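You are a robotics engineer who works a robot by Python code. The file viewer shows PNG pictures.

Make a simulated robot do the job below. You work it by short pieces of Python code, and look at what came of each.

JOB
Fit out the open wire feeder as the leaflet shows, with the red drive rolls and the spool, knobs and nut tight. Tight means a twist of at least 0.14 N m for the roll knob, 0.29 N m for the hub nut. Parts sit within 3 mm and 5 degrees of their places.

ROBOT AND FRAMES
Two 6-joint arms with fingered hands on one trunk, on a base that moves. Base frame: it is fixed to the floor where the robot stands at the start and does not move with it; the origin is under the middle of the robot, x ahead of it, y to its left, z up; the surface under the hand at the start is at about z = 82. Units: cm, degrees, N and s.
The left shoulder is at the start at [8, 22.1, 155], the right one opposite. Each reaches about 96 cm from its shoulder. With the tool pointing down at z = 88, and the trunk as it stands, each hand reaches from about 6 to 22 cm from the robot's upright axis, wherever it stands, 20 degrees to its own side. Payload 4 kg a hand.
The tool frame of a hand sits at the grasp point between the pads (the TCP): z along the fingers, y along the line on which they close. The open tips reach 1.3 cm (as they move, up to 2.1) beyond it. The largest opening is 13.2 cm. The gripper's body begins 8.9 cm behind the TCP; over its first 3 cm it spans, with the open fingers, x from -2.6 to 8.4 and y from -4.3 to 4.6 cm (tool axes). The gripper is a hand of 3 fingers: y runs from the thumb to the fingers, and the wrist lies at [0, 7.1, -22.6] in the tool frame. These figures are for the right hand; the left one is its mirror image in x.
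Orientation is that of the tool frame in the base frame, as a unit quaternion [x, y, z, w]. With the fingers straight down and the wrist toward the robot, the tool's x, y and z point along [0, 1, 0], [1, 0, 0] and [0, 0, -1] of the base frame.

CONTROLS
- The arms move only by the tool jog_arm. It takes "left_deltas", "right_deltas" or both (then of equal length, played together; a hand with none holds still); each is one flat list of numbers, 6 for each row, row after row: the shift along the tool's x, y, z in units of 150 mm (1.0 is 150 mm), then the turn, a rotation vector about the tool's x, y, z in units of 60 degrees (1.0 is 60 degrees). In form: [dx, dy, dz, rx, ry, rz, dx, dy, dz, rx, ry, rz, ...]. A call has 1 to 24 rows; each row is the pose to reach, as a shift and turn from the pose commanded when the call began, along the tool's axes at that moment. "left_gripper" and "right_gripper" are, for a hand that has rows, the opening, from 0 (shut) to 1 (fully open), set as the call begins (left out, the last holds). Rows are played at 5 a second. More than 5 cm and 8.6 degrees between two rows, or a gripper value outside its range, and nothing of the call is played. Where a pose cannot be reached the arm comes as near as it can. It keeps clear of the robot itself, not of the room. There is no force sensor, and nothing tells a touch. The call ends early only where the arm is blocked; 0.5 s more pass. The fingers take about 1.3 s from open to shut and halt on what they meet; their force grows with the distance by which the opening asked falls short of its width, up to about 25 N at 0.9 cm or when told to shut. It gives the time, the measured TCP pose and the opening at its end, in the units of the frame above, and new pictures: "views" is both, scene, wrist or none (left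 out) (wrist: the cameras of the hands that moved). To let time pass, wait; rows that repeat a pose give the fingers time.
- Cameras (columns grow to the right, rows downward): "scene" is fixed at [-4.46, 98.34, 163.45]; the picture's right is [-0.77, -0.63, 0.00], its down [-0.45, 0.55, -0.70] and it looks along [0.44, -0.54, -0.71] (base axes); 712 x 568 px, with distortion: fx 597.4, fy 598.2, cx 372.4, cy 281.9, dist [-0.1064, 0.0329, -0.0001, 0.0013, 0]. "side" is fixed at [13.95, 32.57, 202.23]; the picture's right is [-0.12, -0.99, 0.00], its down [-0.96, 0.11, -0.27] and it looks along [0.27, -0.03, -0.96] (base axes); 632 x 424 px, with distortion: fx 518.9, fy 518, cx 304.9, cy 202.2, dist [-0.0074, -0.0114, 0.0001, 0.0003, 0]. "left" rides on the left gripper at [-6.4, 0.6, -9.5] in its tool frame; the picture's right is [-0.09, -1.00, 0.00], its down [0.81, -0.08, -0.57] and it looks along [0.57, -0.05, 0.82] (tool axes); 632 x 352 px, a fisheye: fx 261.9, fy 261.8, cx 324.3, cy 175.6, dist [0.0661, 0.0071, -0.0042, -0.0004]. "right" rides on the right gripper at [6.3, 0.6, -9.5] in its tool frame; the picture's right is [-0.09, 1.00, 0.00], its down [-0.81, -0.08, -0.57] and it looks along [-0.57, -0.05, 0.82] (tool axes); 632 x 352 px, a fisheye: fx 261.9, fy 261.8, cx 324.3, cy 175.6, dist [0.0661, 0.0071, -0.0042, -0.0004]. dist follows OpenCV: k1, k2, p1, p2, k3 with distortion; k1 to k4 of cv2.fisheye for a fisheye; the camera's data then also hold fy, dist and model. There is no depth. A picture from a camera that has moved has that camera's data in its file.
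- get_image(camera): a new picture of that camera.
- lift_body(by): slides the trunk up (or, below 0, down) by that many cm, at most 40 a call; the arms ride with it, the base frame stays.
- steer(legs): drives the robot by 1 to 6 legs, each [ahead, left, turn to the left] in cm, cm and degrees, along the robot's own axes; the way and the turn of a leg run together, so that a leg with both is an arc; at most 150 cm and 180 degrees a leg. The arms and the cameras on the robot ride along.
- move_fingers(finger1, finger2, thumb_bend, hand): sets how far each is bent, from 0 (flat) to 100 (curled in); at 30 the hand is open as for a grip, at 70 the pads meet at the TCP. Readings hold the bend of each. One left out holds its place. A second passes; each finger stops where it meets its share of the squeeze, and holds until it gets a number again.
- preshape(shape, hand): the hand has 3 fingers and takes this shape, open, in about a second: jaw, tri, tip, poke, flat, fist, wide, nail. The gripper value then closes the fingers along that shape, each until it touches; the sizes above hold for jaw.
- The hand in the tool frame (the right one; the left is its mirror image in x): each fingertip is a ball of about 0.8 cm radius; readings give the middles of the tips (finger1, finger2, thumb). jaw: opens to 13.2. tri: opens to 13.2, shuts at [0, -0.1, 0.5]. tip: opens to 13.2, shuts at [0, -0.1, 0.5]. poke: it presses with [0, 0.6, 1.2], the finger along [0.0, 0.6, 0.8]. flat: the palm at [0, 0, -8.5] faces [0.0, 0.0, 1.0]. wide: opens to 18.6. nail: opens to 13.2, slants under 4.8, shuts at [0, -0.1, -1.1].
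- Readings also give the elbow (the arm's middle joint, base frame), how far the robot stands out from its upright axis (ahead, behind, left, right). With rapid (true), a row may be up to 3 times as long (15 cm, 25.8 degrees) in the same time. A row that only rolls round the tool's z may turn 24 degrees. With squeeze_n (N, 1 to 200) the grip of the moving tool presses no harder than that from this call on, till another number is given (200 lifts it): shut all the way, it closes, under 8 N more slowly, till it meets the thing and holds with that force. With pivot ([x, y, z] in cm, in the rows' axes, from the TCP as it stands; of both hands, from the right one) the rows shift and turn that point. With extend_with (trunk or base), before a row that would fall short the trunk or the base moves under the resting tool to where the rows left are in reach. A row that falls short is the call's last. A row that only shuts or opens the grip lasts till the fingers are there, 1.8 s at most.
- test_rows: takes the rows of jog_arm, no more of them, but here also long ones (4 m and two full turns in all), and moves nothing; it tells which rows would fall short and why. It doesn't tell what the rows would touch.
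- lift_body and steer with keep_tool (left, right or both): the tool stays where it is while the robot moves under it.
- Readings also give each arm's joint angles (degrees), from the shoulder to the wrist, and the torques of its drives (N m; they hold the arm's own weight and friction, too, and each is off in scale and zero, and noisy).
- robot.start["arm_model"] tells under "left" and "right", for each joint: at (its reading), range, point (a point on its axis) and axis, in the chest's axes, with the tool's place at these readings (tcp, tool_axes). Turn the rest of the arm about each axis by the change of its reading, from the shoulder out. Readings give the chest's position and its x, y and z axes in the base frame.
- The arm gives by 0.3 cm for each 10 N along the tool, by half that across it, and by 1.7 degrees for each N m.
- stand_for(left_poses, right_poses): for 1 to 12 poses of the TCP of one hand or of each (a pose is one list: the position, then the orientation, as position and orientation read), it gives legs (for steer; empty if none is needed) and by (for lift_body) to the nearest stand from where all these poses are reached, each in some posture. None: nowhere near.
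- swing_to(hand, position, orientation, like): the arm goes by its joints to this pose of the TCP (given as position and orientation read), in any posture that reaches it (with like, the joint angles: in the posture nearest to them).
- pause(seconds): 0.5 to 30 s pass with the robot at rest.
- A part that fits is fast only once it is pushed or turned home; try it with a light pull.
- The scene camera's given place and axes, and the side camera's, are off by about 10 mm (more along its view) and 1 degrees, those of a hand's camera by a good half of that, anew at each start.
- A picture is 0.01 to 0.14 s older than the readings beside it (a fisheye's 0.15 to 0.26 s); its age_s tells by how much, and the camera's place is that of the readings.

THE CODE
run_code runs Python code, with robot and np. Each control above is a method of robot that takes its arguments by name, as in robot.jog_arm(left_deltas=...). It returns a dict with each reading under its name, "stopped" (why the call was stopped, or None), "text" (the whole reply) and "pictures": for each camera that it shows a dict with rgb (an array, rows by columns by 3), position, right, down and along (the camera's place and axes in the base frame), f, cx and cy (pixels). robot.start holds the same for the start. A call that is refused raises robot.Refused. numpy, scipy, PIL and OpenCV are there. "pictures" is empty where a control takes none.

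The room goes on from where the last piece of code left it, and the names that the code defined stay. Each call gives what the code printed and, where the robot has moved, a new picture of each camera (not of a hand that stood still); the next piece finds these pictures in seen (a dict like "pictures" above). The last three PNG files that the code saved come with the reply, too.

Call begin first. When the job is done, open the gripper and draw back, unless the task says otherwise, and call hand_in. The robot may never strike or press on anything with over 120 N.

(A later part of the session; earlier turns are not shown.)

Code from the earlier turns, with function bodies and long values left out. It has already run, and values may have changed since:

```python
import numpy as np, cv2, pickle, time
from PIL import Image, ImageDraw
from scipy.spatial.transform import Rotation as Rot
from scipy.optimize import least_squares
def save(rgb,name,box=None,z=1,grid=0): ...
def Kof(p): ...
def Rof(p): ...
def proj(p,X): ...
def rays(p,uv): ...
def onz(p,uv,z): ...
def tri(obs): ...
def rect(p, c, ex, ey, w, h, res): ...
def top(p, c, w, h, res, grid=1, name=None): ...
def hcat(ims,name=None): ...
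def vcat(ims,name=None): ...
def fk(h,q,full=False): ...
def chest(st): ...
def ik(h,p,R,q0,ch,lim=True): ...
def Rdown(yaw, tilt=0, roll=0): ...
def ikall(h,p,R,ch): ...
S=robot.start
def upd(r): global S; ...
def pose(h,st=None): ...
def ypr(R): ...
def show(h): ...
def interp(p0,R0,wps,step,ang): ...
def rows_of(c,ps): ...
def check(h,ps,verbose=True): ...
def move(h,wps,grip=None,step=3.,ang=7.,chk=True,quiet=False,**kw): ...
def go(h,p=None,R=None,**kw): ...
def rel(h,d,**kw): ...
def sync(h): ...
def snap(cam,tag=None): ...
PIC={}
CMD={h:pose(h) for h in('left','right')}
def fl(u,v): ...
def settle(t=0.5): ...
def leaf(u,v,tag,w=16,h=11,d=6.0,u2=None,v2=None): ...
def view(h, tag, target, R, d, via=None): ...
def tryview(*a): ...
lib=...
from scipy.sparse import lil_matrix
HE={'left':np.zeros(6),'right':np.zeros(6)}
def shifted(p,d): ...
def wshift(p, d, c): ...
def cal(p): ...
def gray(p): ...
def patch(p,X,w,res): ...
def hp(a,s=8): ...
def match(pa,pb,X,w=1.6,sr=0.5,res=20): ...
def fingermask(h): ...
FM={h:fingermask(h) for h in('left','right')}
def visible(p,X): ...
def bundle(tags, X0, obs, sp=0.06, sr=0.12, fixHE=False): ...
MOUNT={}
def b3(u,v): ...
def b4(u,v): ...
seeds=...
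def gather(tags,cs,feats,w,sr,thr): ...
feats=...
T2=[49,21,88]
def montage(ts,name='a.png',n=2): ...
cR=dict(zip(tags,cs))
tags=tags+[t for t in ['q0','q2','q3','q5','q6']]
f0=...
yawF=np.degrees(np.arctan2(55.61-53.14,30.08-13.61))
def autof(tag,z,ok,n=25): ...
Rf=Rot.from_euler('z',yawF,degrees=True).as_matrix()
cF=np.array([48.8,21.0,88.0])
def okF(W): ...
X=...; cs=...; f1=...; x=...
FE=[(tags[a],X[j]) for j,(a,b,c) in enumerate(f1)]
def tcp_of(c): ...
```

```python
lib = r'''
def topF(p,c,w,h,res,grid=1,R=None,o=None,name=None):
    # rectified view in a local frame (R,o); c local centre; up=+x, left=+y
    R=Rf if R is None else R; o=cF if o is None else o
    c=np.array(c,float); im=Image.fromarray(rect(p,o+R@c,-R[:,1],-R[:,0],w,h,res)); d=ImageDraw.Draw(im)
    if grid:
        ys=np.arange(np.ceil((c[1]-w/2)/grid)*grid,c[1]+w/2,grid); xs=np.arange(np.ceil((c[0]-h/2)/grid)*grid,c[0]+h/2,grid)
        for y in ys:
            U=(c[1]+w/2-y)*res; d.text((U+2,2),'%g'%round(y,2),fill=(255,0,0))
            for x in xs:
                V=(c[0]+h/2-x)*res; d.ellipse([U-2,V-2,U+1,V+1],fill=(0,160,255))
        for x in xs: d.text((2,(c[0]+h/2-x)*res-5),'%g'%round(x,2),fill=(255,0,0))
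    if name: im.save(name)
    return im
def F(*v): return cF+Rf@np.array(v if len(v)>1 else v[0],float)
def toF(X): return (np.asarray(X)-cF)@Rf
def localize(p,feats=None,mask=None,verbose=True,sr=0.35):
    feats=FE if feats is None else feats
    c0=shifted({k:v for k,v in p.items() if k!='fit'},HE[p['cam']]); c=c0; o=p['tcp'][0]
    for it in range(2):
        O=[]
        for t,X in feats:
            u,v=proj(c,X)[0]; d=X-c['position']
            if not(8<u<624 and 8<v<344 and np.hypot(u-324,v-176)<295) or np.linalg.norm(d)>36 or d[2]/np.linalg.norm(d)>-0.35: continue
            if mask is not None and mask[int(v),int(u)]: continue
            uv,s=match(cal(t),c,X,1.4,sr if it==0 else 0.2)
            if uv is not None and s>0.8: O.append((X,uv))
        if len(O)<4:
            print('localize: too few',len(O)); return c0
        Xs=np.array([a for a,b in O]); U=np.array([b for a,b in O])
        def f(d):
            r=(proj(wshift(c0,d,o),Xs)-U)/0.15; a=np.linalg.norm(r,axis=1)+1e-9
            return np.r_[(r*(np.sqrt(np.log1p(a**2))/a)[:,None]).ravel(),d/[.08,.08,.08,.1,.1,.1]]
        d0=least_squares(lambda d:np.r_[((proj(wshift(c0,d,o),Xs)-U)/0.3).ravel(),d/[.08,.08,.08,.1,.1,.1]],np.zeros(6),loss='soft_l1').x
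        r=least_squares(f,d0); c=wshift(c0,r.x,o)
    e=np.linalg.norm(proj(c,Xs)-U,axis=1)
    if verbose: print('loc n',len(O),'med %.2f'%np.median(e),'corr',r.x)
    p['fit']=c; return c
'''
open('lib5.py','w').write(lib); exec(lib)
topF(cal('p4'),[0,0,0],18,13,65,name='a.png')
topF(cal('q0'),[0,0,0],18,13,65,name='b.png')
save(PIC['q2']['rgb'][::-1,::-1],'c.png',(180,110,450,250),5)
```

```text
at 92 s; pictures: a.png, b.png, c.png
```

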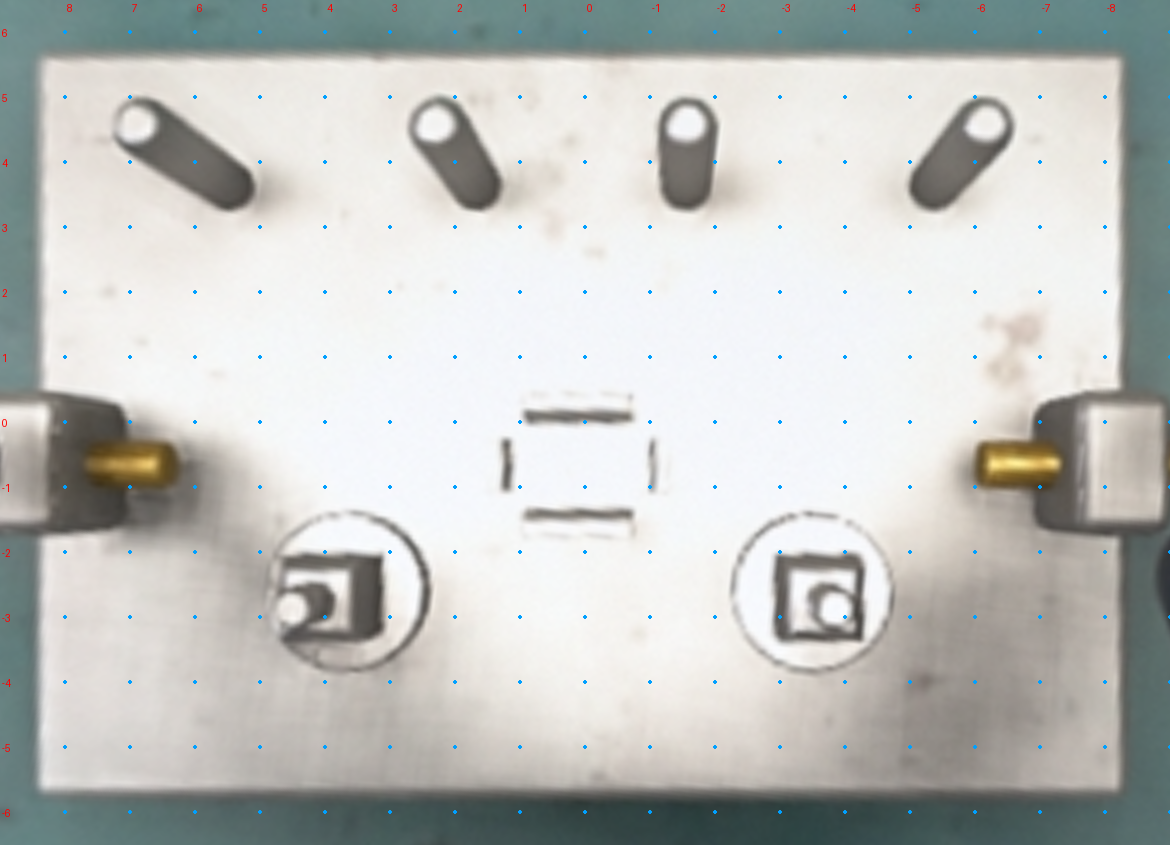

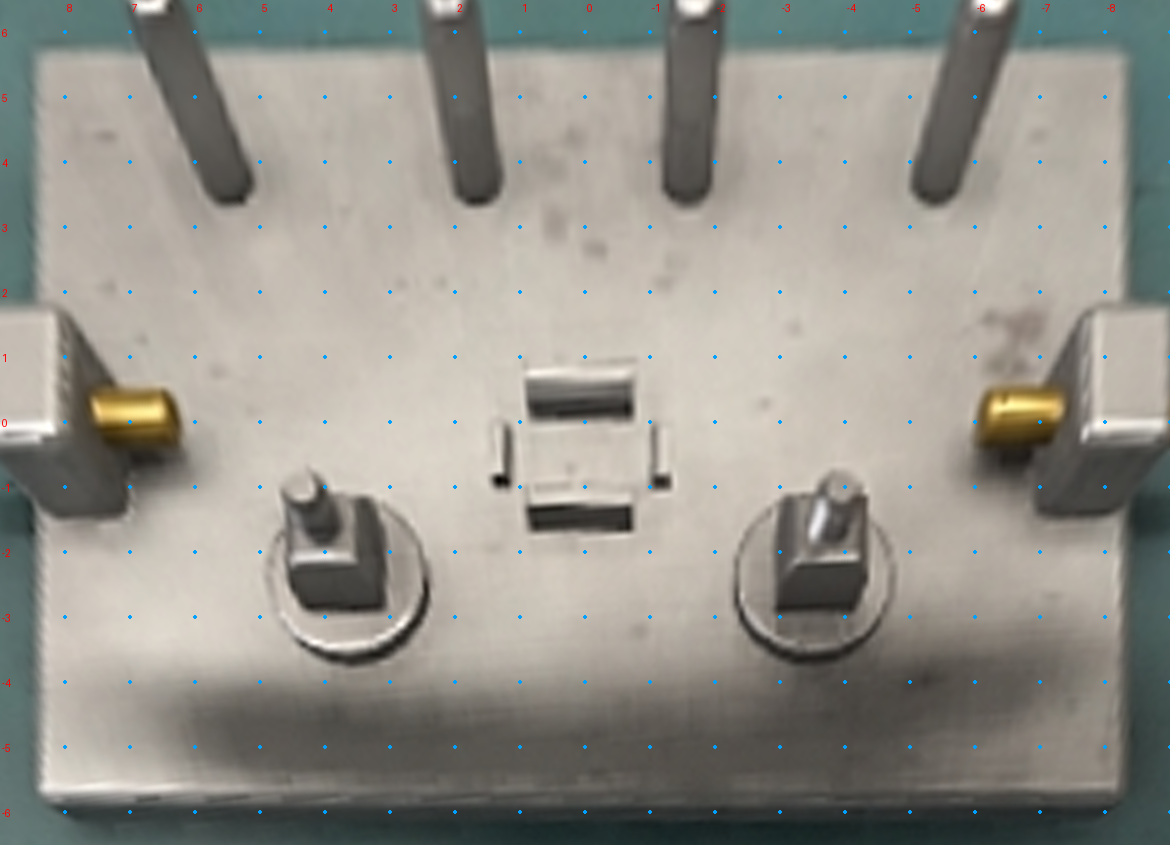

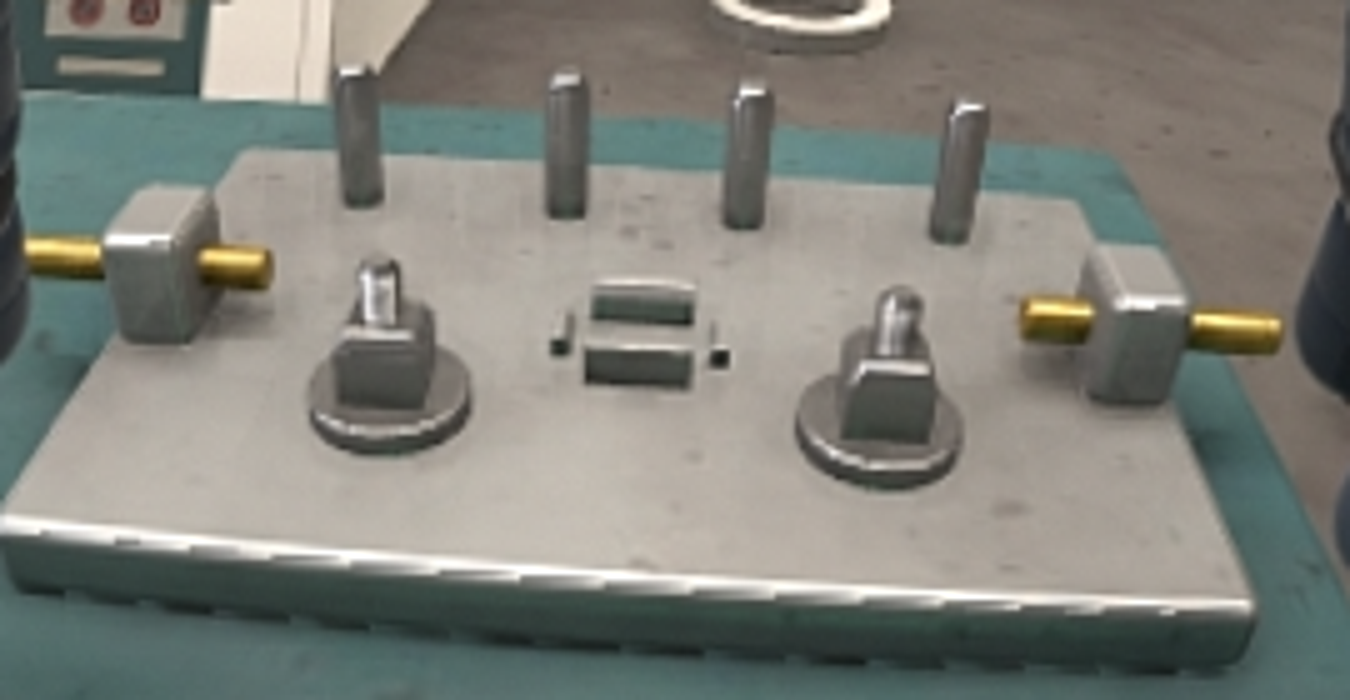

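```python
lib = r'''
from scipy.ndimage import map_coordinates
def Rz(a): return Rot.from_euler('z',a,degrees=True).as_matrix()
def cyl(x,y,r,z0,z1,e='tbs',solid=True): return dict(k='c',c=np.array([x,y]),r=r,z0=z0,z1=z1,e=e,solid=solid)
def prism(P,z0,z1,e='tbs',solid=True): return dict(k='p',P=np.array(P,float),z0=z0,z1=z1,e=e,solid=solid)
def box(x,y,sx,sy,z0,z1,e='tbs',solid=True): return prism([[x-sx/2,y-sy/2],[x+sx/2,y-sy/2],[x+sx/2,y+sy/2],[x-sx/2,y+sy/2]],z0,z1,e,solid)
def ngon(x,y,af,n,z0,z1,e='tbs',a0=0,solid=True):
    a=np.radians(a0+(np.arange(n)+.5)*360/n); r=af/2/np.cos(np.pi/n); return prism(np.c_[x+r*np.cos(a),y+r*np.sin(a)],z0,z1,e,solid)
def edges(s,cam):
    # sample points and tangents (fixed count), cam in local frame
    Pp=[];Tt=[]
    if s['k']=='c':
        n=s.get('n',28); a=np.arange(n)*2*np.pi/n
        for ch_,z in(('t',s['z1']),('b',s['z0'])):
            if ch_ in s['e']: Pp.append(np.c_[s['c'][0]+s['r']*np.cos(a),s['c'][1]+s['r']*np.sin(a),np.full(n,z)]); Tt.append(np.c_[-np.sin(a),np.cos(a),0*a])
        if 's' in s['e']:
            v=cam[:2]-s['c']; d=np.linalg.norm(v); b=np.arctan2(v[1],v[0]); g=np.arccos(min(1,s['r']/d)); z=s['z0']+(s['z1']-s['z0'])*np.linspace(.15,.85,8)
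            for sg in(1,-1):
                Pp.append(np.c_[np.full(8,s['c'][0]+s['r']*np.cos(b+sg*g)),np.full(8,s['c'][1]+s['r']*np.sin(b+sg*g)),z]); Tt.append(np.tile([0,0,1.],(8,1)))
    else:
        P=s['P']; m=s.get('n',7); f=np.linspace(.17,.83,m)[:,None]
        for i in range(len(P)):
            a,b=P[i],P[(i+1)%len(P)]; t=(b-a)/np.linalg.norm(b-a)
            for ch_,z in(('t',s['z1']),('b',s['z0'])):
                if ch_ in s['e']: Pp.append(np.c_[a+(b-a)*f,np.full(m,z)]); Tt.append(np.tile([t[0],t[1],0],(m,1)))
            if 's' in s['e']: Pp.append(np.c_[np.tile(a,(m,1)),s['z0']+(s['z1']-s['z0'])*f]); Tt.append(np.tile([0,0,1.],(m,1)))
    if not Pp: return np.zeros((0,3)),np.zeros((0,3))
    return np.vstack(Pp),np.vstack(Tt)
def inside(s,X,m=0.012):
    k=(X[...,2]>s['z0']+m)&(X[...,2]<s['z1']-m)
    if s['k']=='c': return k&(np.linalg.norm(X[...,:2]-s['c'],axis=-1)<s['r']-m)
    P=s['P']
    for i in range(len(P)):
        a,b=P[i],P[(i+1)%len(P)]; t=(b-a)/np.linalg.norm(b-a); k=k&(((X[...,0]-a[0])*-t[1]+(X[...,1]-a[1])*t[0])>m)
    return k
def samples(bodies,c,vis=False):
    # bodies: list of (o,R,[solids])
    W=[];T=[]
    for o,R,ss in bodies:
        cl=R.T@(c['position']-o)
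        for s in ss:
            P,t=edges(s,cl); W.append(o+P@R.T); T.append(t@R.T)
    W=np.vstack(W);T=np.vstack(T)
    if not vis: return W,T
    d=c['position']-W; d/=np.linalg.norm(d,axis=1)[:,None]
    Q=W[:,None]+d[:,None]*np.r_[np.arange(.04,1,.06),np.arange(1,9,.15)][None,:,None]; ok=np.ones(len(W),bool)
    for o,R,ss in bodies:
        L=(Q-o)@R
        for s in ss:
            if s['solid']: ok&=~inside(s,L).any(1)
    uv=proj(c,W); ok&=(uv[:,0]>4)&(uv[:,0]<c['rgb'].shape[1]-5)&(uv[:,1]>4)&(uv[:,1]<c['rgb'].shape[0]-5)
    if c.get('mask') is not None:
        ok&=c['mask'][np.clip(uv[:,1].astype(int),0,351),np.clip(uv[:,0].astype(int),0,631)]==0
    return W,T,ok
def findedge(c,W,T,sr,chan=None,minmag=6):
    uv=proj(c,W); t=proj(c,W+0.02*T)-uv; t/=np.linalg.norm(t,axis=1)[:,None]+1e-12; n=np.c_[-t[:,1],t[:,0]]
    im=np.asarray(c['rgb']).astype(np.float32)
    if chan is not None: im=chan(im)[...,None]
    s=np.arange(-sr-1,sr+1.01,0.25); acc=0
    for dt in(-1,0,1):
        Q=uv[:,None]+n[:,None]*s[None,:,None]+dt*t[:,None]
        acc=acc+cv2.remap(im,Q[...,0].astype(np.float32),Q[...,1].astype(np.float32),cv2.INTER_CUBIC).reshape(Q.shape[:2]+(-1,))/3
    g=np.sqrt(((acc[:,6:]-acc[:,:-6])**2).mean(-1)); s=s[3:-3]
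    pk=(g[:,1:-1]>=g[:,:-2])&(g[:,1:-1]>g[:,2:]); sc=np.where(pk,np.sqrt(g[:,1:-1])*np.exp(-(s[1:-1]/(sr*1.0))**2/2),0)
    j=sc.argmax(1)+1; i=np.arange(len(W)); den=g[i,j-1]-2*g[i,j]+g[i,j+1]
    off=s[j]+0.25*np.clip(0.5*(g[i,j-1]-g[i,j+1])/np.minimum(den,-1e-6),-1,1)
    return uv+n*off[:,None],n,(sc.max(1)>0)&(g[i,j]>minmag),g[i,j]
def fit(model,par,free,cams,srs=(3,2,1.5,1.2),prior=None,chan=None,verbose=True,minmag=6):
    par=dict(par); p0=dict(par); prior=prior or {}
    for sr in srs:
        D=[]
        for ci,c in enumerate(cams):
            W,T,ok=samples(model(par,c),c,True); idx=np.where(ok)[0]
            if len(idx)==0: continue
            e,n,good,mag=findedge(c,W[idx],T[idx],sr,chan,minmag); D.append((c,idx[good],e[good],n[good],np.minimum(1,mag[good]/25)**.5))
        def f(x):
            q=dict(par); q.update(zip(free,x)); r=[]
            for c,idx,e,n,w in D: r.append(((proj(c,samples(model(q,c),c)[0][idx])-e)*n).sum(1)*w)
            return np.r_[np.concatenate(r),[(q[k]-p0[k])/s*0.3 for k,s in prior.items() if k in free]]
        r=least_squares(f,[par[k] for k in free],loss='cauchy',f_scale=max(0.35,sr/4),max_nfev=12,diff_step=None)
        par.update(zip(free,r.x))
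    if verbose:
        sd=np.sqrt(np.diag(np.linalg.pinv(r.jac.T@r.jac)))*0.4
        print('fit n',len(r.fun),'med %.2f'%np.median(np.abs(r.fun)),' '.join('%s=%.3f(%.3f)'%(k,par[k],s) for k,s in zip(free,sd)))
    return par
def overlay(c,bodies,box_=None,z=5,allpts=False,flip=None,col=(0,255,0),pad=25):
    W,T,ok=samples(bodies,c,True); uv=proj(c,W)
    if box_ is None: box_=(max(0,uv[:,0].min()-pad),max(0,uv[:,1].min()-pad),min(c['rgb'].shape[1],uv[:,0].max()+pad),min(c['rgb'].shape[0],uv[:,1].max()+pad))
    box_=[int(round(b)) for b in box_]
    im=save(c['rgb'],None,box_,z); d=ImageDraw.Draw(im)
    for (u,v),o in zip(uv,ok):
        if o or allpts:
            U=(u-box_[0]+.5)*z; V=(v-box_[1]+.5)*z; d.rectangle([U-1,V-1,U,V],fill=col if o else (255,0,255))
    if flip or (flip is None and c.get('cam')=='left'): im=im.rotate(180)
    return im
'''
open('lib6.py','w').write(lib); exec(lib)
def plate_solids(q,which='all'):
    ss=[]
    for s in(1,-1):
        for a in(q['p1'],q['p2']): ss.append(cyl(q['px'],s*a,q['pr'],0,q['ph'],'bs')); ss.append(cyl(q['px'],s*a,q['pr2'],q['ph'],q['ph2'],'t'))
        ss+=[cyl(q['sx'],s*q['sy'],q['cr'],0,q['ch'],'tb'),box(q['sx'],s*q['sy'],q['sq'],q['sq'],q['ch'],q['sh'],'tbs'),cyl(q['sx'],s*q['sy'],q['tr'],q['sh'],q['th'],'ts')]
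        ss+=[box(q['gx']+s*(q['gw']/2+q['gt']/2),0,q['gt'],q['gl'],0,q['gh'],'tbs'),box(q['gx'],s*(q['gL']/2+q['gt2']/2),q['gl2'],q['gt2'],0,q['gh2'],'tbs')]
        ss+=[box(q['gx'],s*7.55,1.7,1.2,0,2.4,'')]
    b=box(0,0,q['W'],q['L'],-1,0,'t'); b['n']=25; ss.append(b)
    return ss
def plate_model(q,c=None): return [(np.array([q['x'],q['y'],q['z']]),Rz(q['a']),plate_solids(q))]
o=F(0,0.08,0)
PL=dict(x=o[0],y=o[1],z=87.92,a=yawF,W=11.35,L=16.7,px=3.7,p1=1.6,p2=5.4,pr=.38,ph=2.5,pr2=.27,ph2=2.65,sx=-2.6,sy=3.5,cr=1.18,ch=.35,sq=1.15,sh=1.45,tr=.28,th=2.4,gx=-.65,gw=1.3,gt=.3,gl=1.6,gh=.7,gL=2.1,gt2=.25,gl2=.75,gh2=.3)
cams=[dict(cal(t),mask=FM[PIC[t]['cam']]) for t in ['p0','p1','p2','p3','p4','p5','q0','q2','q3','q5']]
t0=time.time()
PL=fit(plate_model,PL,list(PL),cams,srs=(2.5,1.8,1.3,1.0)); print(time.time()-t0)
overlay(cams[7],plate_model(PL),z=5,pad=3).save('a.png'); overlay(cams[1],plate_model(PL),z=5,pad=3).save('b.png');overlay(cams[4],plate_model(PL),z=4,pad=3).save('c.png')
```

```text
fit n 7006 med 0.22 x=48.790(0.003) y=21.049(0.001) z=88.087(0.003) a=8.525(0.012) W=11.249(0.006) L=16.566(0.009) px=3.624(0.003) p1=1.603(0.002) p2=5.405(0.002) pr=0.384(0.001) ph=3.411(26.276) pr2=-194.925(4.964) ph2=365.479(8.887) sx=-2.572(0.003) sy=3.501(0.001) cr=1.203(0.002) ch=0.373(0.005) sq=1.184(0.003) sh=1.356(0.009) tr=0.286(0.002) th=2.328(0.005) gx=-0.673(0.003) gw=1.324(0.007) gt=0.342(0.007) gl=1.622(0.004) gh=0.450(0.009) gL=2.087(0.005) gt2=0.119(0.004) gl2=0.782(0.005) gh2=0.292(0.006)
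32.329429149627686
at 92 s; pictures: none, as the robot has not moved
```

```python
PL.update(pr2=.27,ph=2.4,ph2=2.55,gh=.6,gt2=.22)
tops=[tri([(cal('p4'),b4(*a)),(cal('p0'),b4(*b)),(cal('p1'),(190+(c[0]+.5)/5-.5,70+(c[1]+.5)/5-.5))]) for a,b,c in [((120,178),(197,376),(177,537)),((386,123),(427,341),(447,505)),((633,86),(635,312),(688,477)),((932,59),(887,287),(983,444))]]
print(tops)
PL['ph2']=np.mean([t[0][2] for t in tops])-PL['z']; PL['ph']=PL['ph2']-.15
PL=fit(plate_model,PL,[k for k in PL if k not in('ph',)],cams,srs=(1.5,1.0),prior={k:0.02 for k in PL})
overlay(cams[7],plate_model(PL),z=5,pad=3).save('a.png'); overlay(cams[1],plate_model(PL),z=5,pad=3).save('b.png');overlay(cams[4],plate_model(PL),z=4,pad=3).save('c.png')
```

```text
[(array([51.55, 26.94, 90.66]), array([0.28, 0.1 , 0.25])), (array([52.13, 23.16, 90.68]), array([0.12, 0.04, 0.08])), (array([52.62, 20.04, 90.68]), array([0.12, 0.2 , 0.13])), (array([53.17, 16.26, 90.66]), array([0.39, 0.26, 0.45]))]
fit n 8043 med 0.21 x=48.790(0.003) y=21.050(0.001) z=88.088(0.002) a=8.542(0.010) W=11.248(0.006) L=16.566(0.008) px=3.623(0.003) p1=1.601(0.002) p2=5.404(0.002) pr=0.385(0.001) pr2=0.217(0.001) ph2=2.576(0.004) sx=-2.571(0.003) sy=3.501(0.001) cr=1.203(0.002) ch=0.373(0.005) sq=1.185(0.003) sh=1.351(0.009) tr=0.287(0.002) th=2.327(0.005) gx=-0.672(0.003) gw=1.334(0.007) gt=0.361(0.006) gl=1.613(0.004) gh=0.614(0.007) gL=2.085(0.005) gt2=0.122(0.004) gl2=0.779(0.005) gh2=0.295(0.006)
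at 92 s; pictures: a.png, b.png, c.png
```

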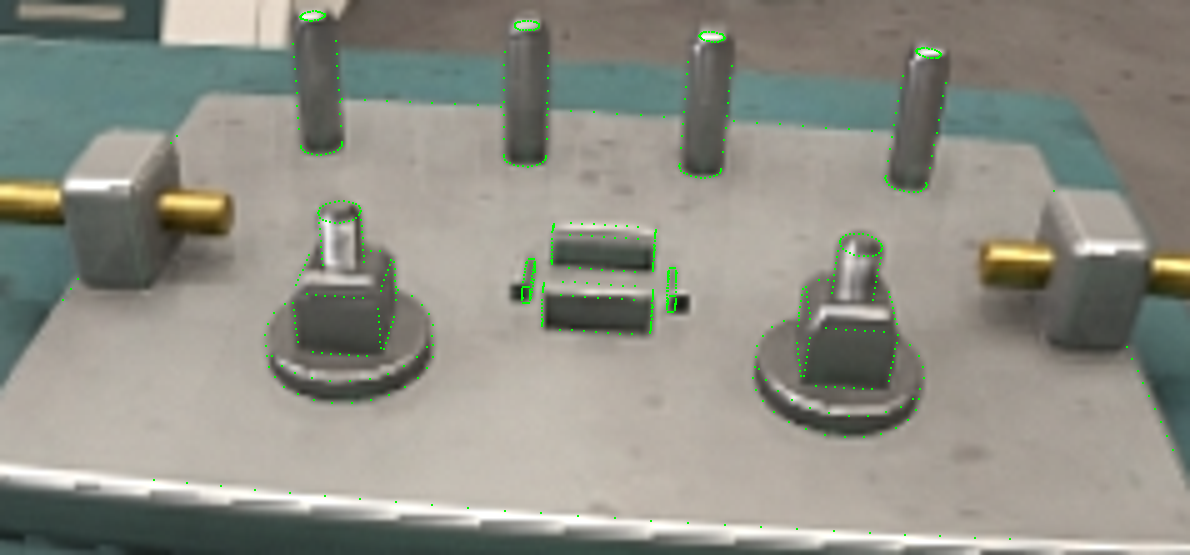

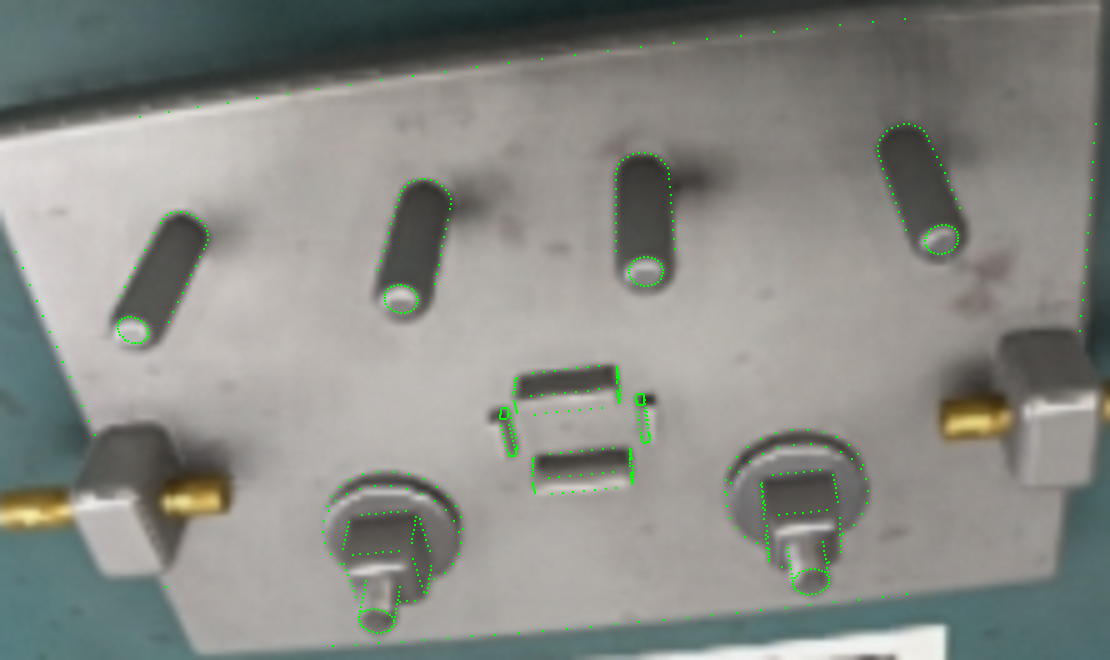

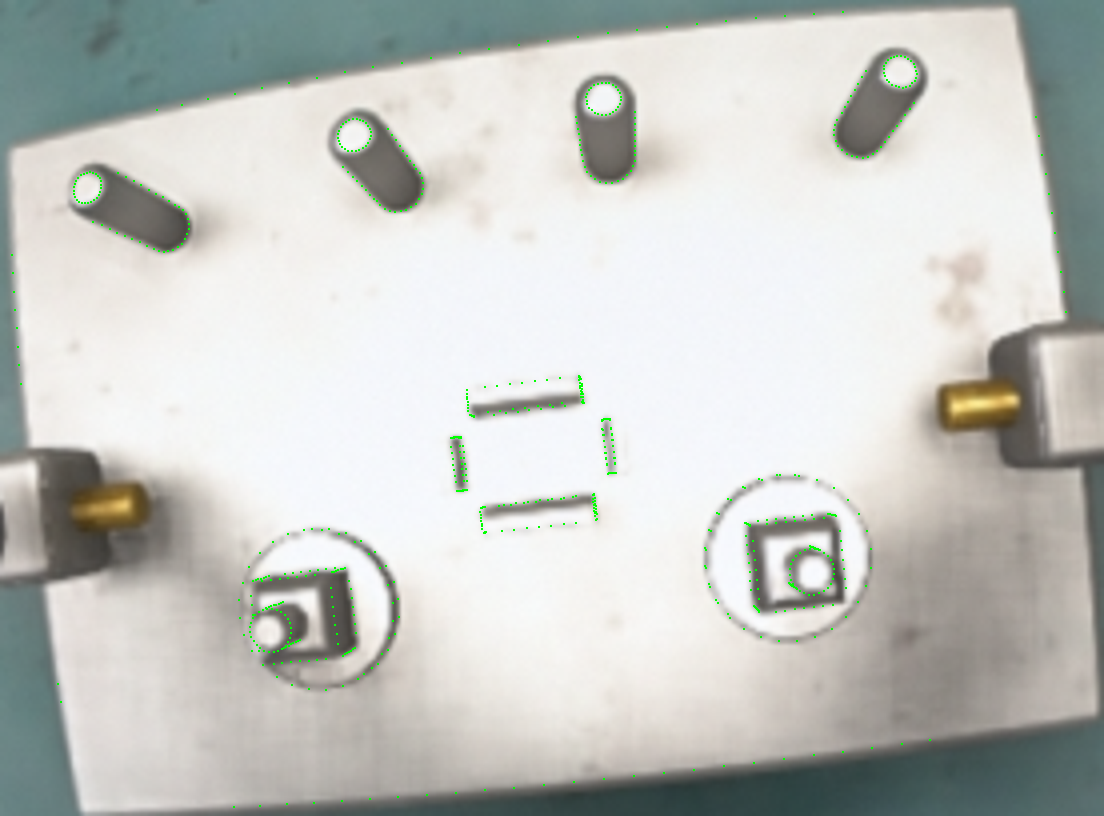

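```python
cF=np.array([PL['x'],PL['y'],PL['z']]); yawF=PL['a']; Rf=Rz(yawF)
ZT=82.54
def body(q,ss): 
    R=Rz(q['a'])@Rot.from_euler('xy',[q.get('rx',0),q.get('ry',0)],degrees=True).as_matrix()
    return (np.array([q['x'],q['y'],q['z']]),R,ss)
def block_s(q): return [box(0,0,q['w'],q['l'],0,q['h'])]
def roll_s(q):
    a=cyl(0,0,q['r'],0,q['h'],'t'); a['n']=48
    return [a,box(0,0,q['s'],q['s'],0,q['h'],'t',False)]
def arm_s(q):
    b=box(0,0,q['w'],q['l'],0,q['h']); b['n']=12
    return [b,cyl(0,q['d'],q['hr'],0,q['h'],'t',False),cyl(0,-q['d'],q['hr'],0,q['h'],'t',False),
      box(-(q['w']/2+q['sl']/2),0,q['sl'],q['sw'],q['h']-.5,q['h'],'t'),cyl(-q['bx'],0,q['br'],q['b0'],q['b1'],'t')]
def knob_s(q): return [ngon(0,0,q['af'],8,q['h0'],q['h1'],'tb'),ngon(0,0,q['af2'],8,q['h1'],q['h'],'t'),cyl(0,0,q['hr'],0,q['h'],'t',False),cyl(0,0,q['nr'],0,q['h0'],'b')]
tc=[dict(cal(t),mask=FM['right']) for t in ['r0','r1','r2','r3','r4','r5']]
mk=lambda fn:(lambda q,c=None:[body(q,fn(q))])
BK=dict(x=61.15,y=-7.78,z=ZT,a=90,w=1.2,l=2.0,h=2.7)
BK=fit(mk(block_s),BK,['x','y','a','w','l','h'],tc,srs=(4,3,2,1.3))
R1_=dict(x=45.62,y=-2.56,z=ZT,a=0,r=1.8,h=1.25,s=1.25)
R1_=fit(mk(roll_s),R1_,['x','y','a','r','h','s','rx','ry'][:6],tc,srs=(4,3,2,1.3))
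X,e=tri([(cal('r0'),(438,209)),(cal('r2'),(404,619-352)),(cal('r4'),(440,804-704)),(cal('r5'),(1068-632,877-704))]); print(X,e)
R2_=dict(x=X[0],y=X[1],z=ZT,a=10,r=1.8,h=1.15,s=1.25)
R2_=fit(mk(roll_s),R2_,['x','y','a','r','h','s'],tc,srs=(4,3,2,1.3))
A1=dict(x=58.39,y=-3.33,z=ZT,a=-92,w=2,l=6,h=2.15,d=1.9,hr=.42,sl=2.3,sw=1.6,bx=2.7,br=1.4,b0=.4,b1=1.3)
A1=fit(mk(arm_s),A1,['x','y','a','w','l','h','d','hr','sl','sw','bx','br','b1'],tc,srs=(4,3,2,1.3))
A2=dict(A1,x=56.83,y=-10.18,a=40.5)
A2=fit(mk(arm_s),A2,['x','y','a','h'],tc,srs=(4,3,2,1.3))
hcat([overlay(c,mk(block_s)(BK)+mk(roll_s)(R1_)+mk(roll_s)(R2_)+mk(arm_s)(A1)+mk(arm_s)(A2),z=4,pad=8) for c in tc[:1]],'a.png')
hcat([overlay(c,mk(block_s)(BK)+mk(roll_s)(R1_)+mk(roll_s)(R2_)+mk(arm_s)(A1)+mk(arm_s)(A2),z=4,pad=8) for c in tc[3:4]],'b.png')
save(PIC['q0']['rgb'][::-1,::-1],'c.png',(490,130,632,310),6)
```

```text
fit n 330 med 0.16 x=61.016(0.004) y=-7.707(0.004) a=82.113(0.412) w=1.123(0.008) l=1.902(0.008) h=2.715(0.013)
fit n 456 med 0.17 x=45.604(0.011) y=-2.476(0.005) a=-0.475(0.992) r=1.819(0.004) h=1.305(0.016) s=1.234(0.009)
[ 47.84 -15.75  83.62] [0.08 0.18 0.08 0.29]
fit n 281 med 0.20 x=47.875(0.014) y=-15.743(0.011) a=12.638(1.269) r=1.829(0.006) h=1.311(0.025) s=1.231(0.012)
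fit n 1182 med 0.16 x=58.380(0.002) y=-3.286(0.003) a=-87.794(0.060) w=1.980(0.008) l=5.798(0.006) h=2.144(0.008) d=1.903(0.003) hr=0.429(0.002) sl=2.359(0.009) sw=1.559(0.012) bx=2.734(0.010) br=1.316(0.005) b1=1.697(0.020)
fit n 1187 med 0.17 x=56.809(0.002) y=-10.137(0.002) a=40.820(0.056) h=2.180(0.007)
at 92 s; pictures: a.png, b.png, c.png
```

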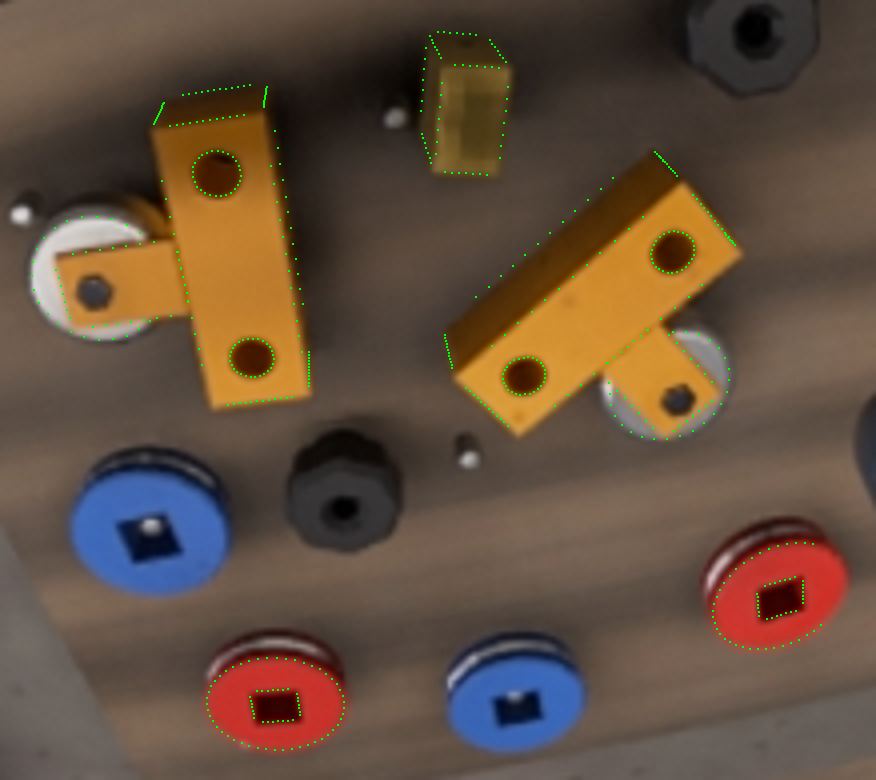

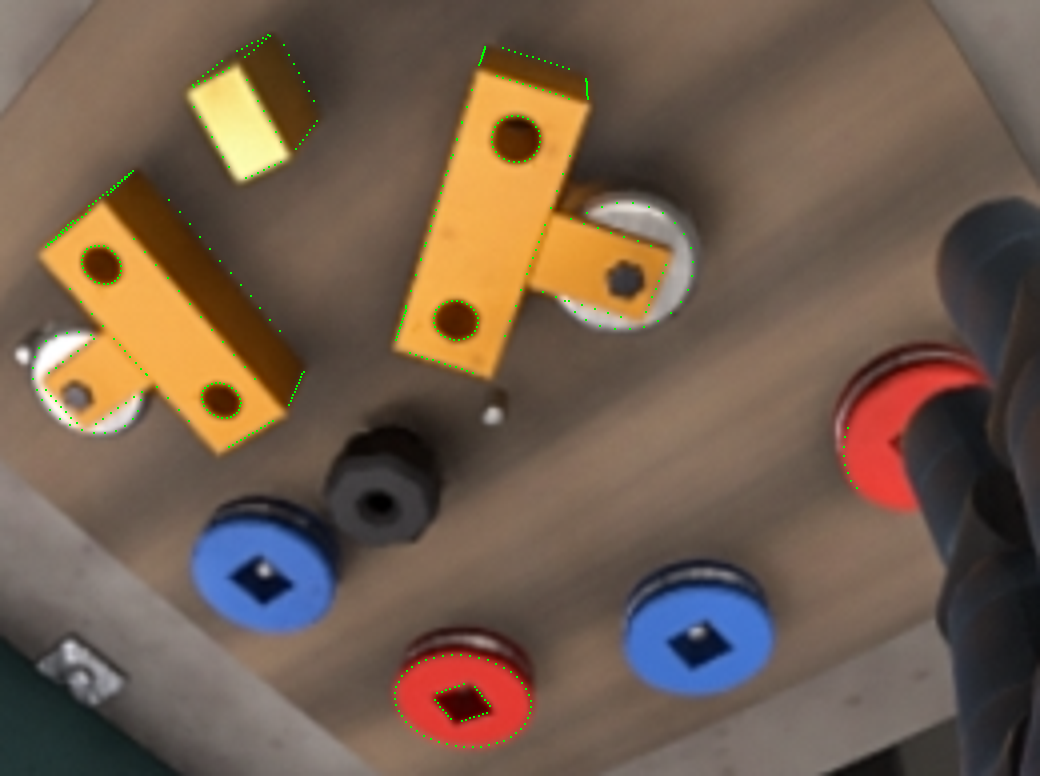

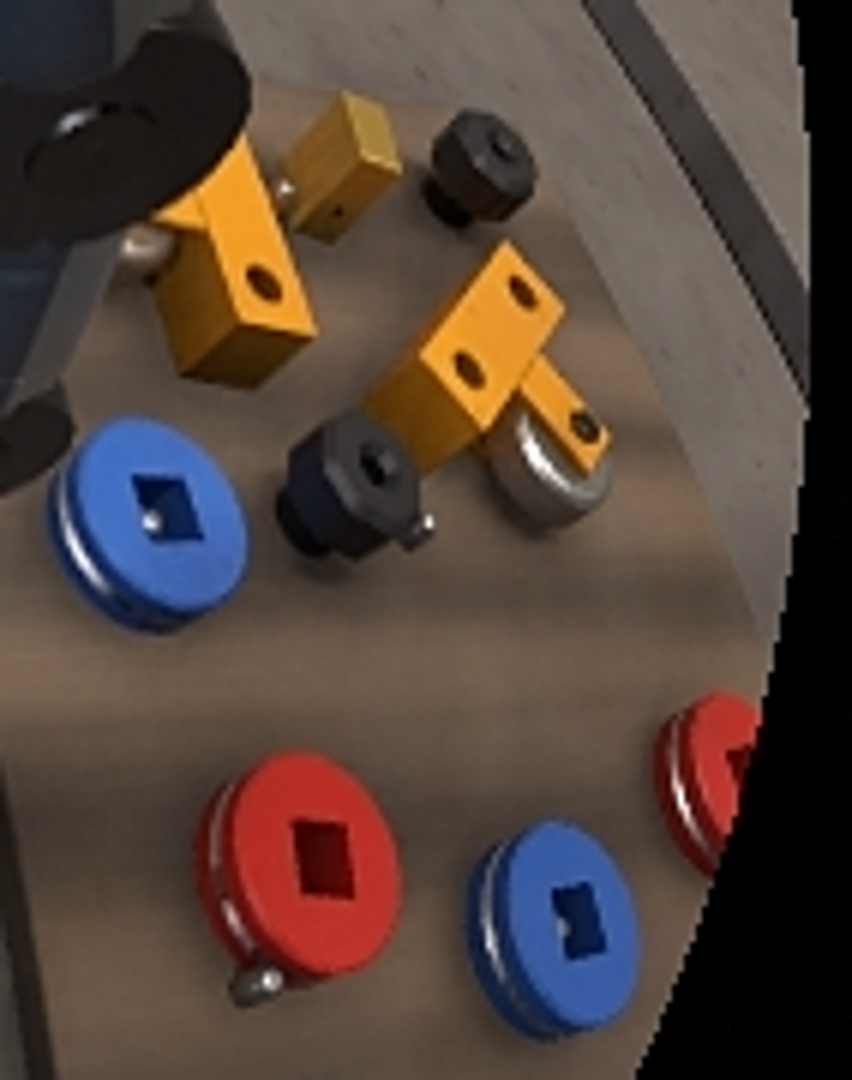

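```python
def grip(h,g,n=1,**kw):
    r=move(h,[CMD[h]]*n,grip=g,quiet=True,chk=False,**kw); return r
def tips(h): print(h,S[h+'_shape'],'w',S[h+'_gripper_width'],'bend',S[h+'_bend'],'tips',S[h+'_fingertips'])
ims=[]
for sh in('jaw','tri','tip','nail'):
    upd(robot.preshape(shape=sh,hand='right'))
    for g in(0.6,0.4,0.27,0.18,0.09,0.0):
        grip('right',g); print(g,end=' '); tips('right')
        if g in(0.27,0.09):
            settle(); ims.append(save(snap('right')['rgb'],None,(150,80,500,352)))
vcat([hcat(ims[0::2]),hcat(ims[1::2])],'a.png')
upd(robot.preshape(shape='jaw',hand='right')); tips('right')
```

```text
0.6 right jaw w 7.92 bend [46.0, 46.0, 45.0] tips [[1.2, 4.71, 0.51], [-1.2, 4.71, 0.49], [0.03, -4.79, 0.47]]
0.4 right jaw w 5.2 bend [55.0, 55.0, 54.0] tips [[1.15, 3.44, 0.48], [-1.21, 3.53, 0.56], [0.02, -3.49, 0.35]]
0.27 right jaw w 3.43 bend [60.0, 60.0, 60.0] tips [[1.21, 2.48, 0.49], [-1.22, 2.45, 0.54], [-0.03, -2.64, 0.37]]
0.18 right jaw w 2.36 bend [63.0, 63.0, 63.0] tips [[1.2, 2.01, 0.54], [-1.22, 1.93, 0.48], [0.07, -2.1, 0.42]]
0.09 right jaw w 1.25 bend [67.0, 67.0, 66.0] tips [[1.16, 1.46, 0.5], [-1.22, 1.41, 0.5], [0.04, -1.4, 0.39]]
0.0 right jaw w 0.0 bend [72.0, 72.0, 72.0] tips [[1.16, 0.29, 0.39], [-1.22, 0.3, 0.39], [0.0, -0.11, 0.18]]
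0.6 right tri w 7.99 bend [46.0, 46.0, 46.0] tips [[1.2, 4.75, 0.63], [-1.26, 4.71, 0.6], [0.05, -4.77, 0.42]]
0.4 right tri w 5.23 bend [54.0, 54.0, 54.0] tips [[1.24, 3.44, 0.57], [-1.24, 3.52, 0.69], [0.02, -3.54, 0.49]]
0.27 right tri w 3.51 bend [59.0, 59.0, 59.0] tips [[1.17, 2.52, 0.47], [-1.19, 2.45, 0.51], [0.02, -2.72, 0.42]]
0.18 right tri w 2.23 bend [63.0, 63.0, 63.0] tips [[1.19, 1.86, 0.54], [-1.16, 1.86, 0.55], [-0.05, -2.06, 0.4]]
0.09 right tri w 1.16 bend [67.0, 67.0, 66.0] tips [[1.16, 1.32, 0.57], [-1.25, 1.3, 0.45], [-0.08, -1.41, 0.35]]
0.0 right tri w 0.0 bend [73.0, 73.0, 72.0] tips [[1.19, 0.27, 0.37], [-1.09, 0.2, 0.34], [0.0, -0.17, 0.13]]
0.6 right tip w 8.02 bend [46.0, 46.0, 45.0] tips [[1.19, 4.68, 0.55], [-1.24, 4.68, 0.52], [0.09, -4.86, 0.43]]
0.4 right tip w 5.25 bend [54.0, 54.0, 54.0] tips [[1.24, 3.35, 0.45], [-1.12, 3.39, 0.4], [0.0, -3.44, 0.4]]
0.27 right tip w 3.54 bend [60.0, 60.0, 59.0] tips [[1.23, 2.57, 0.53], [-1.18, 2.51, 0.49], [0.0, -2.62, 0.38]]
0.18 right tip w 2.38 bend [64.0, 64.0, 63.0] tips [[1.24, 1.97, 0.54], [-1.2, 1.84, 0.45], [-0.02, -1.97, 0.26]]
0.09 right tip w 1.21 bend [67.0, 67.0, 67.0] tips [[1.24, 1.31, 0.48], [-1.17, 1.36, 0.54], [-0.02, -1.43, 0.45]]
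0.0 right tip w 0.0 bend [72.0, 72.0, 71.0] tips [[1.07, 0.27, 0.39], [-1.09, 0.35, 0.4], [0.0, -0.02, 0.1]]
0.6 right nail w 7.86 bend [46.0, 46.0, 46.0] tips [[1.22, 4.7, 0.49], [-1.25, 4.74, 0.56], [-0.09, -4.94, 0.37]]
0.4 right nail w 5.3 bend [56.0, 56.0, 48.0] tips [[1.15, 3.43, -0.73], [-1.2, 3.44, -0.73], [-0.03, -3.43, -0.79]]
0.27 right nail w 3.57 bend [64.0, 64.0, 48.0] tips [[1.12, 2.6, -1.08], [-1.21, 2.58, -1.04], [0.05, -2.69, -1.21]]
0.18 right nail w 2.52 bend [68.0, 68.0, 48.0] tips [[1.25, 2.17, -1.16], [-1.16, 2.07, -1.09], [0.06, -2.11, -1.25]]
0.09 right nail w 1.32 bend [72.0, 72.0, 53.0] tips [[1.26, 1.47, -1.16], [-1.11, 1.39, -1.15], [-0.07, -1.55, -1.24]]
0.0 right nail w 0.0 bend [78.0, 78.0, 62.0] tips [[1.18, 0.22, -1.25], [-1.17, 0.16, -1.2], [-0.02, -0.16, -1.61]]
right jaw w 13.2 bend [32.0, 32.0, 29.0] tips [[1.17, 7.09, 0.72], [-1.18, 7.07, 0.74], [-0.08, -7.24, 0.52]]
at 131 s; pictures: scene, side, a.png
```

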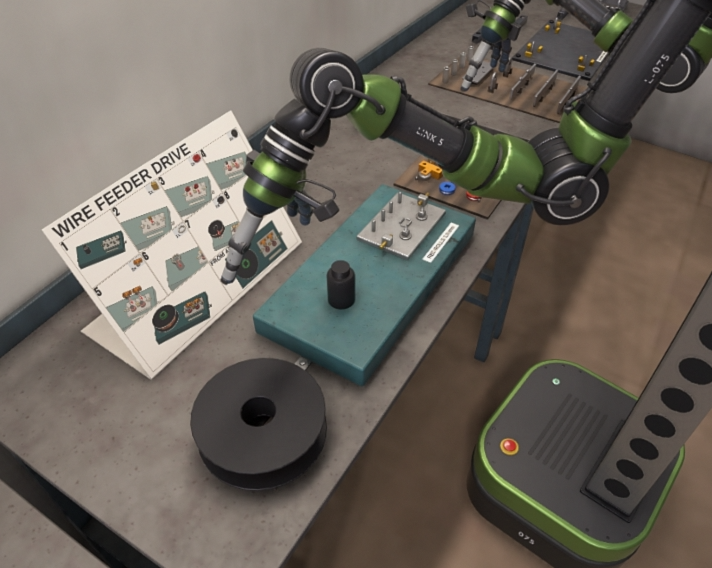

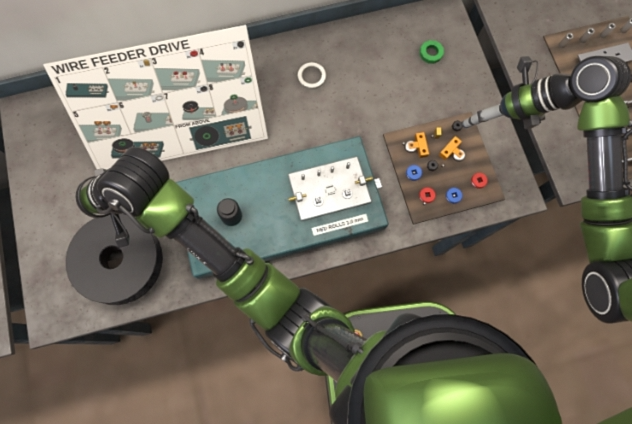

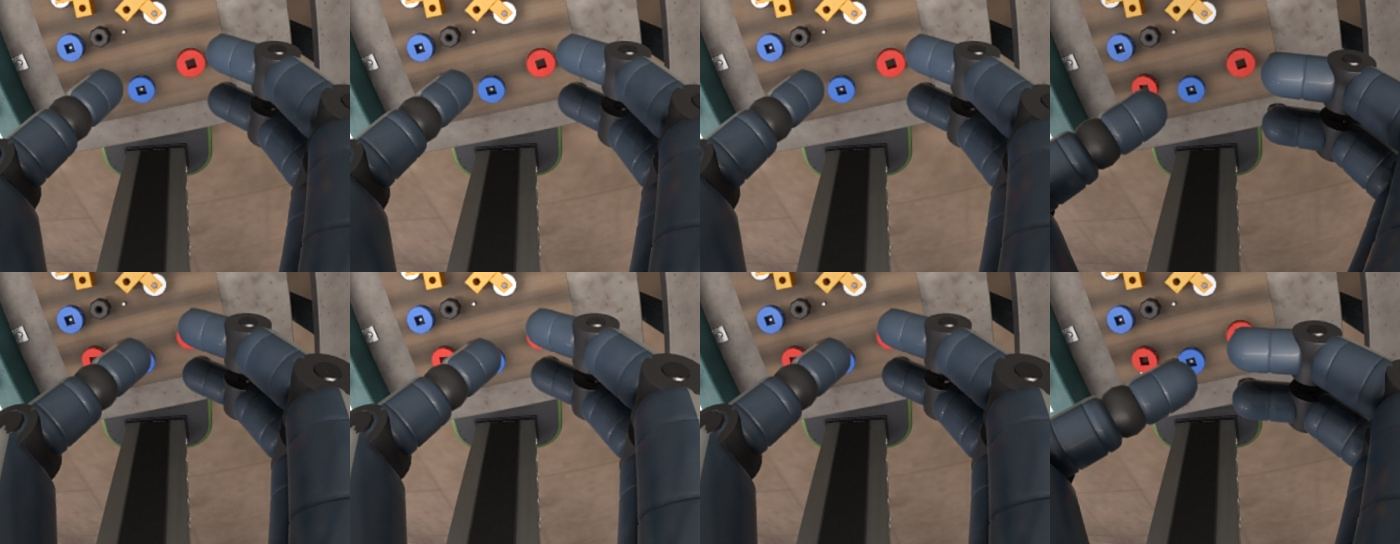

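```python
def draw_tips(c,tcp,tp,box_,z=3,im=None):
    im=im or save(c['rgb'],None,box_,z); d=ImageDraw.Draw(im)
    for t in tp:
        X=tcp[0]+tcp[1]@np.array(t); v=X-c['position']; D=np.linalg.norm(v); v/=D; a=np.cross(v,[0.1,0.2,1]); a/=np.linalg.norm(a); b=np.cross(v,a)
        an=np.linspace(0,2*np.pi,30); uv=proj(c,X+0.8/np.sqrt(1-(.8/D)**2)*(np.cos(an)[:,None]*a+np.sin(an)[:,None]*b))
        for u,w in uv:
            U=(u-box_[0]+.5)*z;V=(w-box_[1]+.5)*z; d.rectangle([U-1,V-1,U,V],fill=(0,255,0))
    return im
grip('right',0.18); grip('left',0.18); settle()
ims=[]
for h in('right','left'):
    p=snap(h,'tip_'+h); c=cal(p); tips(h)
    ims.append(draw_tips(c,tcp_of(c),S[h+'_fingertips'],(150,80,500,352)))
vcat(ims,'a.png')
print(tri([(cal('r1'),b3(627,235)),(cal('q0'),(631.5-(490+(337.5)/6-.5)-.5,351.5-(130+212.5/6-.5)-.5))]))
save(PIC['l1']['rgb'][::-1,::-1],'b.png',(330,40,450,140),8)
```

```text
right jaw w 2.41 bend [63.0, 63.0, 63.0] tips [[1.18, 2.08, 0.53], [-1.24, 1.98, 0.49], [-0.02, -2.0, 0.39]]
left jaw w 2.34 bend [63.0, 63.0, 63.0] tips [[-1.2, 1.93, 0.48], [1.23, 1.92, 0.54], [0.02, -2.03, 0.39]]
(array([60.01, -7.64, 83.68]), array([0.42, 0.25]))
at 136 s; pictures: scene, right, left, side, a.png, b.png
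```

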